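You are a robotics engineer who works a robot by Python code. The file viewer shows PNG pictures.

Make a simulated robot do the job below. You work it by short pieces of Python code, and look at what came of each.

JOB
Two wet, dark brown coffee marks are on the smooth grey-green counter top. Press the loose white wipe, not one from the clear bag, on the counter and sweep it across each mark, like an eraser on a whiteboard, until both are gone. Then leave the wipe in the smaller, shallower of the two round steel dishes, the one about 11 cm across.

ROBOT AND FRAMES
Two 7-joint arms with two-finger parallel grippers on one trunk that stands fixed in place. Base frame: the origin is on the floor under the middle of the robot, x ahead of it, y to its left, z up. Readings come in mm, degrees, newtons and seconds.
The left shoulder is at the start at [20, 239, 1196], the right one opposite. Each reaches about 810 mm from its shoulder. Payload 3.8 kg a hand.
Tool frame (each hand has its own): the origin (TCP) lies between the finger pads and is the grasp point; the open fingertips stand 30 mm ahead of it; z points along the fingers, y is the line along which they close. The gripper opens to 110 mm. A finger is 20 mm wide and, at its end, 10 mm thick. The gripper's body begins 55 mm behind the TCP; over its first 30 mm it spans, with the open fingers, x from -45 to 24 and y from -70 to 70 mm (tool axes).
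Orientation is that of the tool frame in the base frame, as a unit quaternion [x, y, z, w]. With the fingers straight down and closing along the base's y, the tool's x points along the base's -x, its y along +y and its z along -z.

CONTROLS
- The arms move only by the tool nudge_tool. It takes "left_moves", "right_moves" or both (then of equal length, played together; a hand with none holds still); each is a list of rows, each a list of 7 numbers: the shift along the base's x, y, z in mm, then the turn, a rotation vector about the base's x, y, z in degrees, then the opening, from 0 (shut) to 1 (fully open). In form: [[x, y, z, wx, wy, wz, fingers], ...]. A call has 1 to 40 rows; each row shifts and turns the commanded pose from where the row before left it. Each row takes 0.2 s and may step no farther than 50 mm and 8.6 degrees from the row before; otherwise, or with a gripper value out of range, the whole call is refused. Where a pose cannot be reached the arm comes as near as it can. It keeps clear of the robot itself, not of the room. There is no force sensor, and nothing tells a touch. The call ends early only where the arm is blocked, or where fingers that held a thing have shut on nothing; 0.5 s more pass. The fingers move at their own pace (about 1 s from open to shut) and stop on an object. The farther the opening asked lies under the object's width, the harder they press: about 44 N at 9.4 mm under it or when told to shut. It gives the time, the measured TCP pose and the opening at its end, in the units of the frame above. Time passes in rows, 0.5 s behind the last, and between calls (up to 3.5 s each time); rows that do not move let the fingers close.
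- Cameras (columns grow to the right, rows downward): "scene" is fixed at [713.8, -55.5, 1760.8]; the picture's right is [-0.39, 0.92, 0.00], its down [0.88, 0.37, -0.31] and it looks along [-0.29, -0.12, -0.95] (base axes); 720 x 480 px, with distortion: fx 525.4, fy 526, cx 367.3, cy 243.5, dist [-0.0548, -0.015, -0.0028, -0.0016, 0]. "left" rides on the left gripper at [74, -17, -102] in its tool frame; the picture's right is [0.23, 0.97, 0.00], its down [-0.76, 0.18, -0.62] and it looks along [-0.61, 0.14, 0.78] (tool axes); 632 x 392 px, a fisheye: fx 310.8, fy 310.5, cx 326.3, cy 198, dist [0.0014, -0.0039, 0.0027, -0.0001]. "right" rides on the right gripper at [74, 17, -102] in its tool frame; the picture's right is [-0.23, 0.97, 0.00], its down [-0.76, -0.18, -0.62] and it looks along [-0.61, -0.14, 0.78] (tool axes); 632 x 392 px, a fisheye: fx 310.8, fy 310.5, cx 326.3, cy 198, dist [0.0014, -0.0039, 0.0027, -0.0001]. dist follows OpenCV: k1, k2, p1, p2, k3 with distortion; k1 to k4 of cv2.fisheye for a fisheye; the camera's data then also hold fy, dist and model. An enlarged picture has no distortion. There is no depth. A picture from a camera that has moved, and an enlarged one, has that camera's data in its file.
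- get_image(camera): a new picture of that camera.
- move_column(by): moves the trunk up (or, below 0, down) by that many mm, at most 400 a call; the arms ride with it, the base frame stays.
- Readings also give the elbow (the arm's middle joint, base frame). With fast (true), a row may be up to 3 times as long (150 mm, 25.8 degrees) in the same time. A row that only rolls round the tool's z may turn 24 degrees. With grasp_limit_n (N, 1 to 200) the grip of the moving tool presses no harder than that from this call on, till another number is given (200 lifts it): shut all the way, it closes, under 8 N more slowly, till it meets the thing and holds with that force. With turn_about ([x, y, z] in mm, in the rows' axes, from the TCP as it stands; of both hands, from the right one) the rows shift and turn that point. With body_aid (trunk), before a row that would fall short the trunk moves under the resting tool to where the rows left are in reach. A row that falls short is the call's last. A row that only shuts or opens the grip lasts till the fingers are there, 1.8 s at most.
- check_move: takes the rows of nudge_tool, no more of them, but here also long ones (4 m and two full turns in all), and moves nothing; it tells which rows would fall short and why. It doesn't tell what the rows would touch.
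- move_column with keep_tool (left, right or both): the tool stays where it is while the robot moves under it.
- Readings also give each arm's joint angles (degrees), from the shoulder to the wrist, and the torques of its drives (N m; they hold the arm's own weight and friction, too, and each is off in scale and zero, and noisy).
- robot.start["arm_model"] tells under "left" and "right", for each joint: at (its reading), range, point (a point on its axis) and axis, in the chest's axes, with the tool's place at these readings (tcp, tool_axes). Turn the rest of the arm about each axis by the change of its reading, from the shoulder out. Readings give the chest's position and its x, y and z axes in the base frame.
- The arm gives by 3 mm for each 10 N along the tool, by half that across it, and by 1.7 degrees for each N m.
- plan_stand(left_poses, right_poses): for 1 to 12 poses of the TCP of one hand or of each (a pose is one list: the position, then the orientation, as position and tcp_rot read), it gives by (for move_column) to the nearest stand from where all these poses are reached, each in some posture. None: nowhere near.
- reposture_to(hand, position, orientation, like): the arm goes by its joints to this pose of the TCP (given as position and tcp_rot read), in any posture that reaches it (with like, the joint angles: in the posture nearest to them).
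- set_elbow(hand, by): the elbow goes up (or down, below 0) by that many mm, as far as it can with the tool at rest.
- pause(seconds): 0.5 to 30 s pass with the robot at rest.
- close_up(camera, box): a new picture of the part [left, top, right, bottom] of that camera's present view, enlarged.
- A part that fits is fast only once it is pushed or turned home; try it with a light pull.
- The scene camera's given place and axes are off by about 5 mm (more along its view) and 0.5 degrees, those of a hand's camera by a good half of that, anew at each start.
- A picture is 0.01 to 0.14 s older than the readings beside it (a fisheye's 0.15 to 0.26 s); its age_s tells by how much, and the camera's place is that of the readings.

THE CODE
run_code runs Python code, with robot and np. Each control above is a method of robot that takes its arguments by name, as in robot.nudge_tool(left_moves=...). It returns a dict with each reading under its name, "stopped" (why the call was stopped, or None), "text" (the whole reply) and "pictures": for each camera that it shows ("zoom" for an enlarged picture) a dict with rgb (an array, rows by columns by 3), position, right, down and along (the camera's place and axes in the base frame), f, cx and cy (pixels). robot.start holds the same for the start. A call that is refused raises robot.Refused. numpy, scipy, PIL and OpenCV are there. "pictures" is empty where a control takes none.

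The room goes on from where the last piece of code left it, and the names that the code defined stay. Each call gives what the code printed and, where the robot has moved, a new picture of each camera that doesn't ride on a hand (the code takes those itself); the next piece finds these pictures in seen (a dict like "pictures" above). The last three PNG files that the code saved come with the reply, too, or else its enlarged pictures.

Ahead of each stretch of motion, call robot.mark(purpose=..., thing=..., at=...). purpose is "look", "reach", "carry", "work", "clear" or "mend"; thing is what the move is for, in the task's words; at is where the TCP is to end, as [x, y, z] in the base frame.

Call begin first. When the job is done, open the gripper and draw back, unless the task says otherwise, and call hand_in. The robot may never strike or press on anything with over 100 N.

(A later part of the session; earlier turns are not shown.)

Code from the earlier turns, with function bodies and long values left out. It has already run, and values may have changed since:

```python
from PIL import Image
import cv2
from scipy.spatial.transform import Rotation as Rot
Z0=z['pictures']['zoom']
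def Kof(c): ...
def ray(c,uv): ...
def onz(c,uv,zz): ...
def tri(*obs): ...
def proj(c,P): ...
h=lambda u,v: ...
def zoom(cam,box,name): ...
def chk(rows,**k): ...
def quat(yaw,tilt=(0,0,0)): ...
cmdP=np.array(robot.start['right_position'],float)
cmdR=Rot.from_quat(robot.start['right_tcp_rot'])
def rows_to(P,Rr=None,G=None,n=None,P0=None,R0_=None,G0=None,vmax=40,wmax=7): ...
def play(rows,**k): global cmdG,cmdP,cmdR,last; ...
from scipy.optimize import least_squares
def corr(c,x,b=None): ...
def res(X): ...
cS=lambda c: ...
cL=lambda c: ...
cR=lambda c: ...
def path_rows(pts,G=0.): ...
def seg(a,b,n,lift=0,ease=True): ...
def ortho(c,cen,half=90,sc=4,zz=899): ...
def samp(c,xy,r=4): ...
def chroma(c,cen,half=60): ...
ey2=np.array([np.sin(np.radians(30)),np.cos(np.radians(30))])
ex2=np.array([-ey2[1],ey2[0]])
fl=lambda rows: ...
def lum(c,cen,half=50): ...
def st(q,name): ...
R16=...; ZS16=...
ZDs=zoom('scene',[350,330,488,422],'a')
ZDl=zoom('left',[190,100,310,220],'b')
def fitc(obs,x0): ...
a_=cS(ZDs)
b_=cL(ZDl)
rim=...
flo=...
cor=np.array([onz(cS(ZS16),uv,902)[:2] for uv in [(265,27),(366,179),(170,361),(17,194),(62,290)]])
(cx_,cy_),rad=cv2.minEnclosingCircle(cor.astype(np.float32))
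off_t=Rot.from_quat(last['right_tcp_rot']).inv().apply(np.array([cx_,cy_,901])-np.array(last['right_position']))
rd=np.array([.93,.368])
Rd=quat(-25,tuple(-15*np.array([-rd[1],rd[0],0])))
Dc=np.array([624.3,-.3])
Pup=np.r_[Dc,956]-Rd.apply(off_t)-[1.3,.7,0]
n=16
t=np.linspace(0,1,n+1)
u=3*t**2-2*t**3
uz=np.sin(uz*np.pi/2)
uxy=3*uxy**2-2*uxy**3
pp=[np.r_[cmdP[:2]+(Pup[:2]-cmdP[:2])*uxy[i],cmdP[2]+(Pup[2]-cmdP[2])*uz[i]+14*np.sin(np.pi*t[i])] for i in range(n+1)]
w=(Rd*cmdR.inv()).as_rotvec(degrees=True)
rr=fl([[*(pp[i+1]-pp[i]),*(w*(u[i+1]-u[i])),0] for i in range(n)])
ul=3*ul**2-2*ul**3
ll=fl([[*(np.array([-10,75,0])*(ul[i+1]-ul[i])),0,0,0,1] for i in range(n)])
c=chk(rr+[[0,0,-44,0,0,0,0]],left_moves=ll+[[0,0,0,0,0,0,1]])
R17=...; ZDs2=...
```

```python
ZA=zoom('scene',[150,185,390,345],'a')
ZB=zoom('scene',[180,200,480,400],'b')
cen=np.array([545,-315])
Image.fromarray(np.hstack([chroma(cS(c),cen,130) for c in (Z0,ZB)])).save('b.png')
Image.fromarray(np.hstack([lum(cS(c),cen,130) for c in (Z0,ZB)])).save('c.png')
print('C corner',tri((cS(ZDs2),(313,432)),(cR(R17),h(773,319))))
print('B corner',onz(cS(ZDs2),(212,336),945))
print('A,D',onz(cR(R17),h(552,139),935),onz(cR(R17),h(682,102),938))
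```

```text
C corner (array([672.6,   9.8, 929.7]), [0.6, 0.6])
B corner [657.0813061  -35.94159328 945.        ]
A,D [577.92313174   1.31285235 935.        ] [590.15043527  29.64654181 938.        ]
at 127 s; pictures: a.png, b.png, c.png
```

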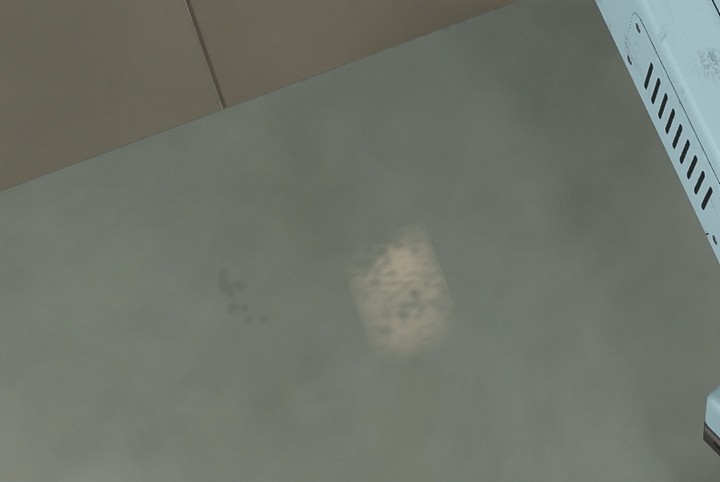

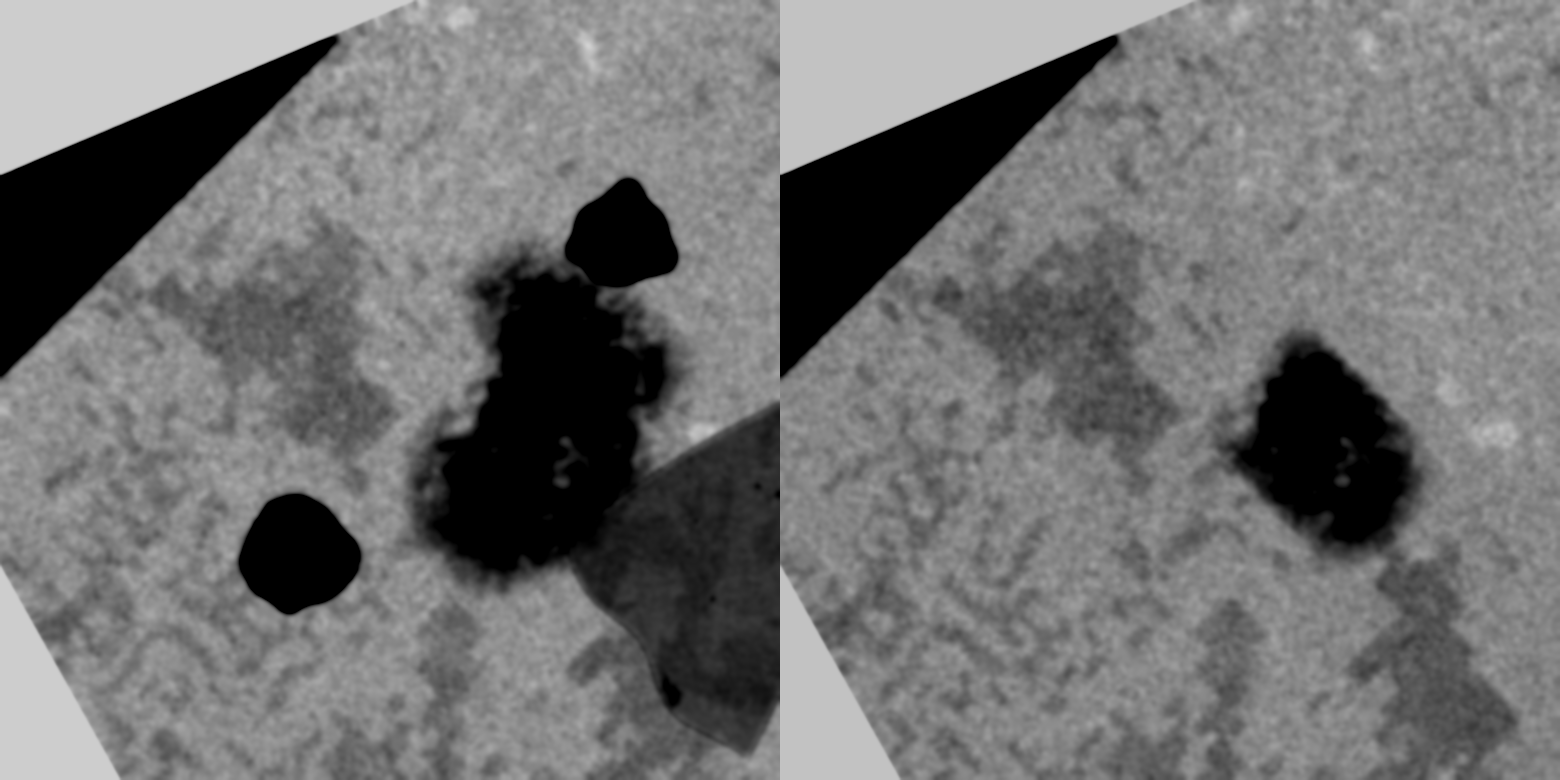

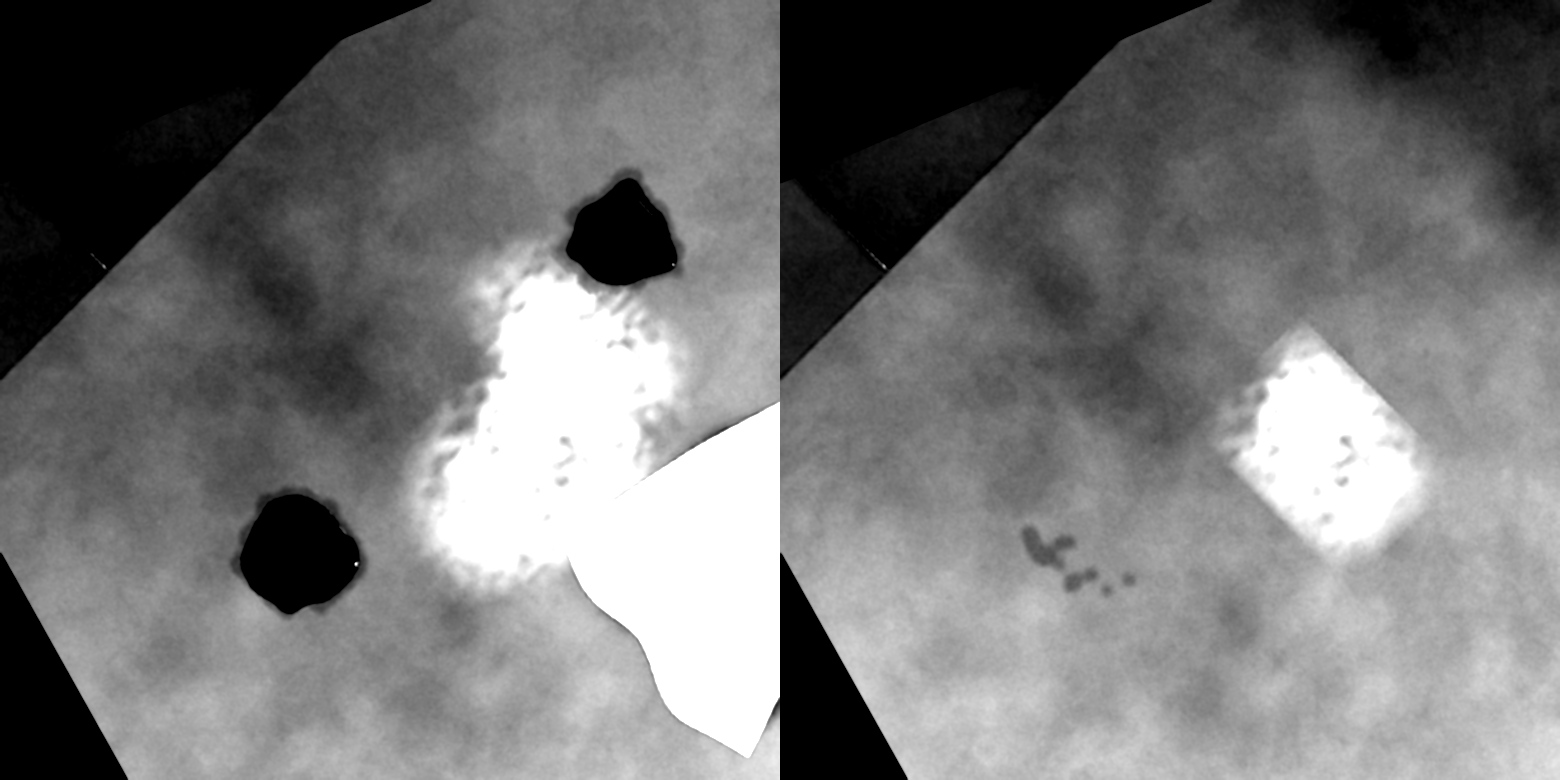

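```python
Pd=cmdP+[-2.5,0,-37]
robot.mark(purpose='carry',thing='wipe into the smaller steel dish',at=Pd.tolist())
play(rows_to(Pd,n=6))
robot.mark(purpose='clear',thing='wipe in the smaller steel dish',at=Pd.tolist())
play([[0,0,0,0,0,0,.3]])
ZDs3=zoom('scene',[340,310,505,420],'a')
ZR18=zoom('right',[170,0,470,270],'b')
```

```text
stop None t 128.9 cmd [609.3  -9.  947.2] pos [610.5, -8.8, 946.6] open 1.6 rot err [-0.02  0.01  0.07]
  q [83.5, 2.4, -90.8, 49.0, -101.0, 71.5, -106.7] tau [18.48, 0.51, 2.9, 1.28, -0.09, -0.17, 0.17] chest [-0.1, -0.2, 1196.1]
stop None t 129.7 cmd [609.3  -9.  947.2] pos [609.1, -7.2, 947.4] open 32.7 rot err [-0.02  0.01  0.07]
  q [83.5, 2.5, -90.8, 49.4, -101.1, 71.5, -106.4] tau [18.36, 0.51, 3.01, 1.04, 0.0, -0.12, 0.14] chest [-0.1, -0.2, 1196.1]
at 130 s; pictures: scene, a.png, b.png
```

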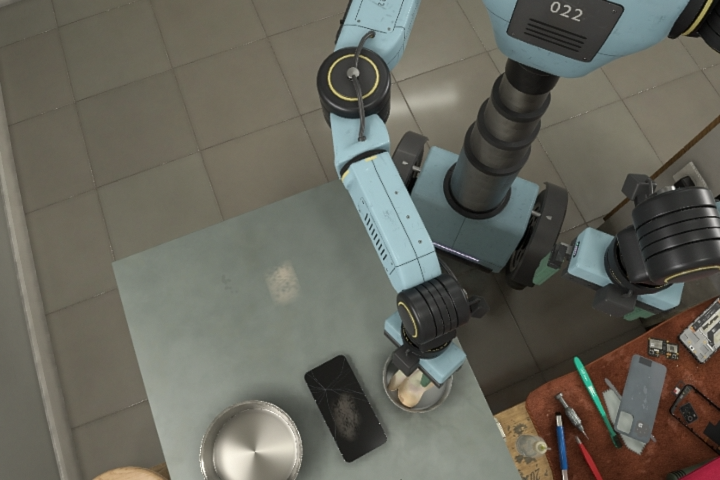

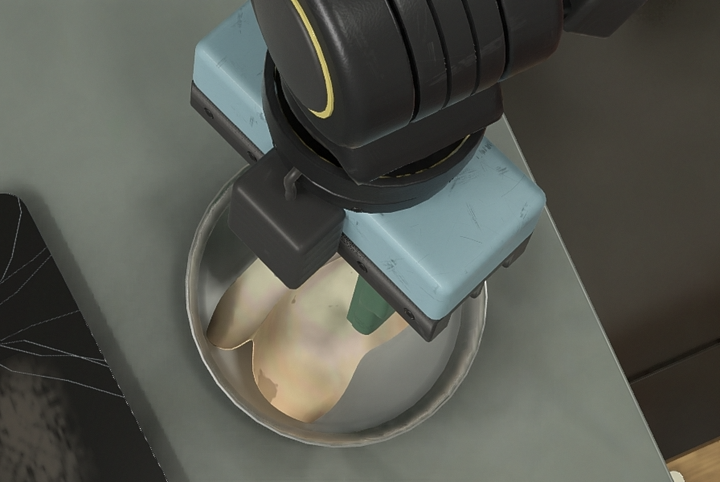

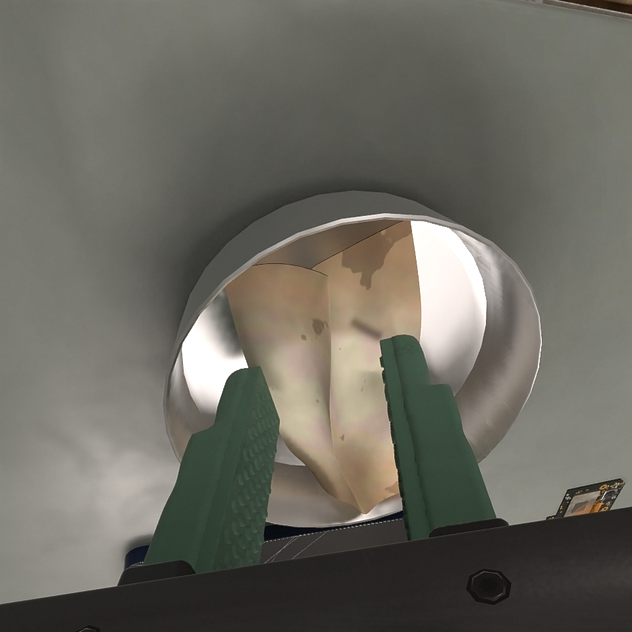

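```python
Pe=np.array([545,-110,1065.]);Pa=cmdP.copy();Pb=Pa+[0,0,85];Pc2=Pa+[-15,-15,115]
n=9;t=np.linspace(0,1,n+1);u=3*t**2-2*t**3
pp=[(1-k)**3*Pa+3*k*(1-k)**2*Pb+3*k*k*(1-k)*Pc2+k**3*Pe for k in u]
gs=[.3,.3,.3,.3,.5,.7,.9,1,1]
rr=fl([[*(pp[i+1]-pp[i]),0,0,0,gs[i]] for i in range(n)]);print(np.round(pp))
c=chk(rr)
if 'fall short' not in c['text']:
    robot.mark(purpose='clear',thing='wipe in the smaller steel dish',at=Pe.tolist())
    play(rr)
    ZE=zoom('scene',[350,330,488,422],'a')
    ZE2=zoom('scene',[170,320,480,480],'b')
    ZE3=zoom('scene',[150,185,390,345],'c')
```

```text
[[ 609.   -9.  947.]
 [ 609.   -9.  956.]
 [ 609.  -10.  977.]
 [ 606.  -13. 1003.]
 [ 600.  -21. 1027.]
 [ 590.  -35. 1045.]
 [ 577.  -56. 1057.]
 [ 562.  -81. 1063.]
 [ 550. -101. 1065.]
 [ 545. -110. 1065.]]
every row is in reach
stop None t 132.0 cmd [ 545. -110. 1065.] pos [544.5, -109.2, 1065.0] open 110.0 rot err [ 0.09 -0.01  0.08]
  q [93.8, 27.8, -86.3, 85.7, -95.9, 83.6, -96.8] tau [16.14, 0.82, 4.18, 0.51, 0.05, -0.04, 0.09] chest [-0.1, -0.1, 1196.1]
at 132 s; pictures: scene, a.png, b.png, c.png
```

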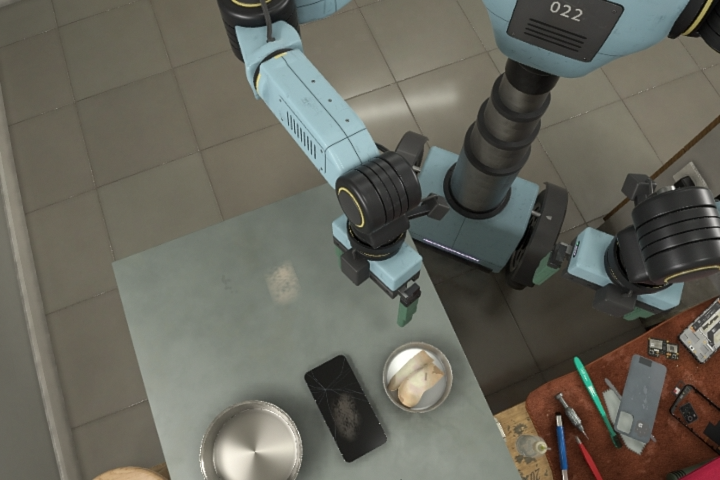

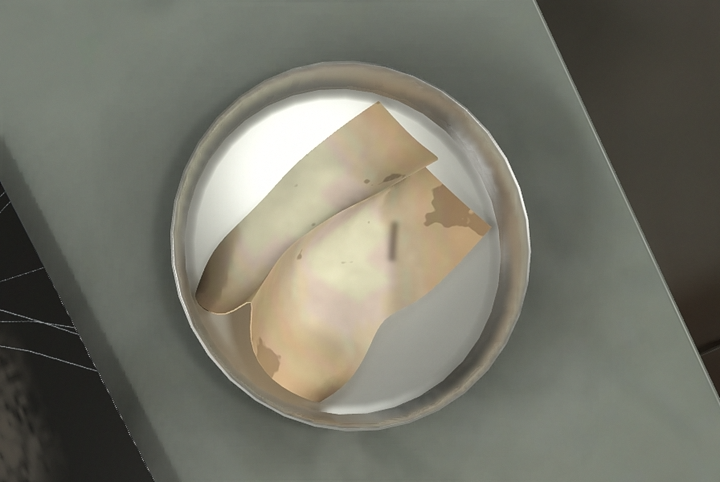

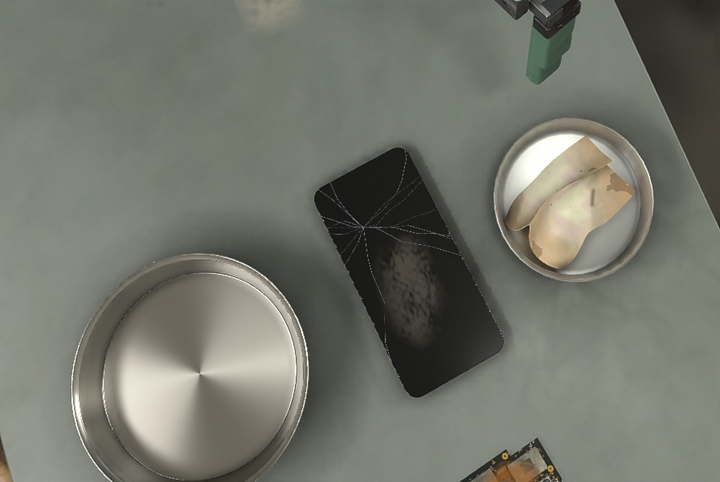

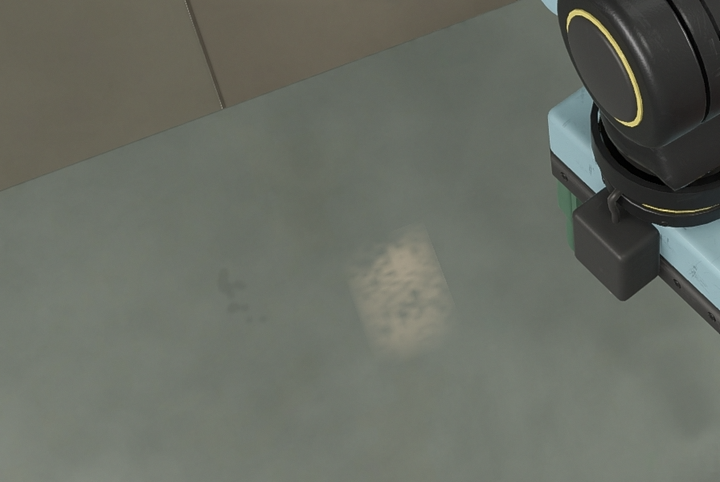

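Request:
hand_in()

```text
Handed in.
```

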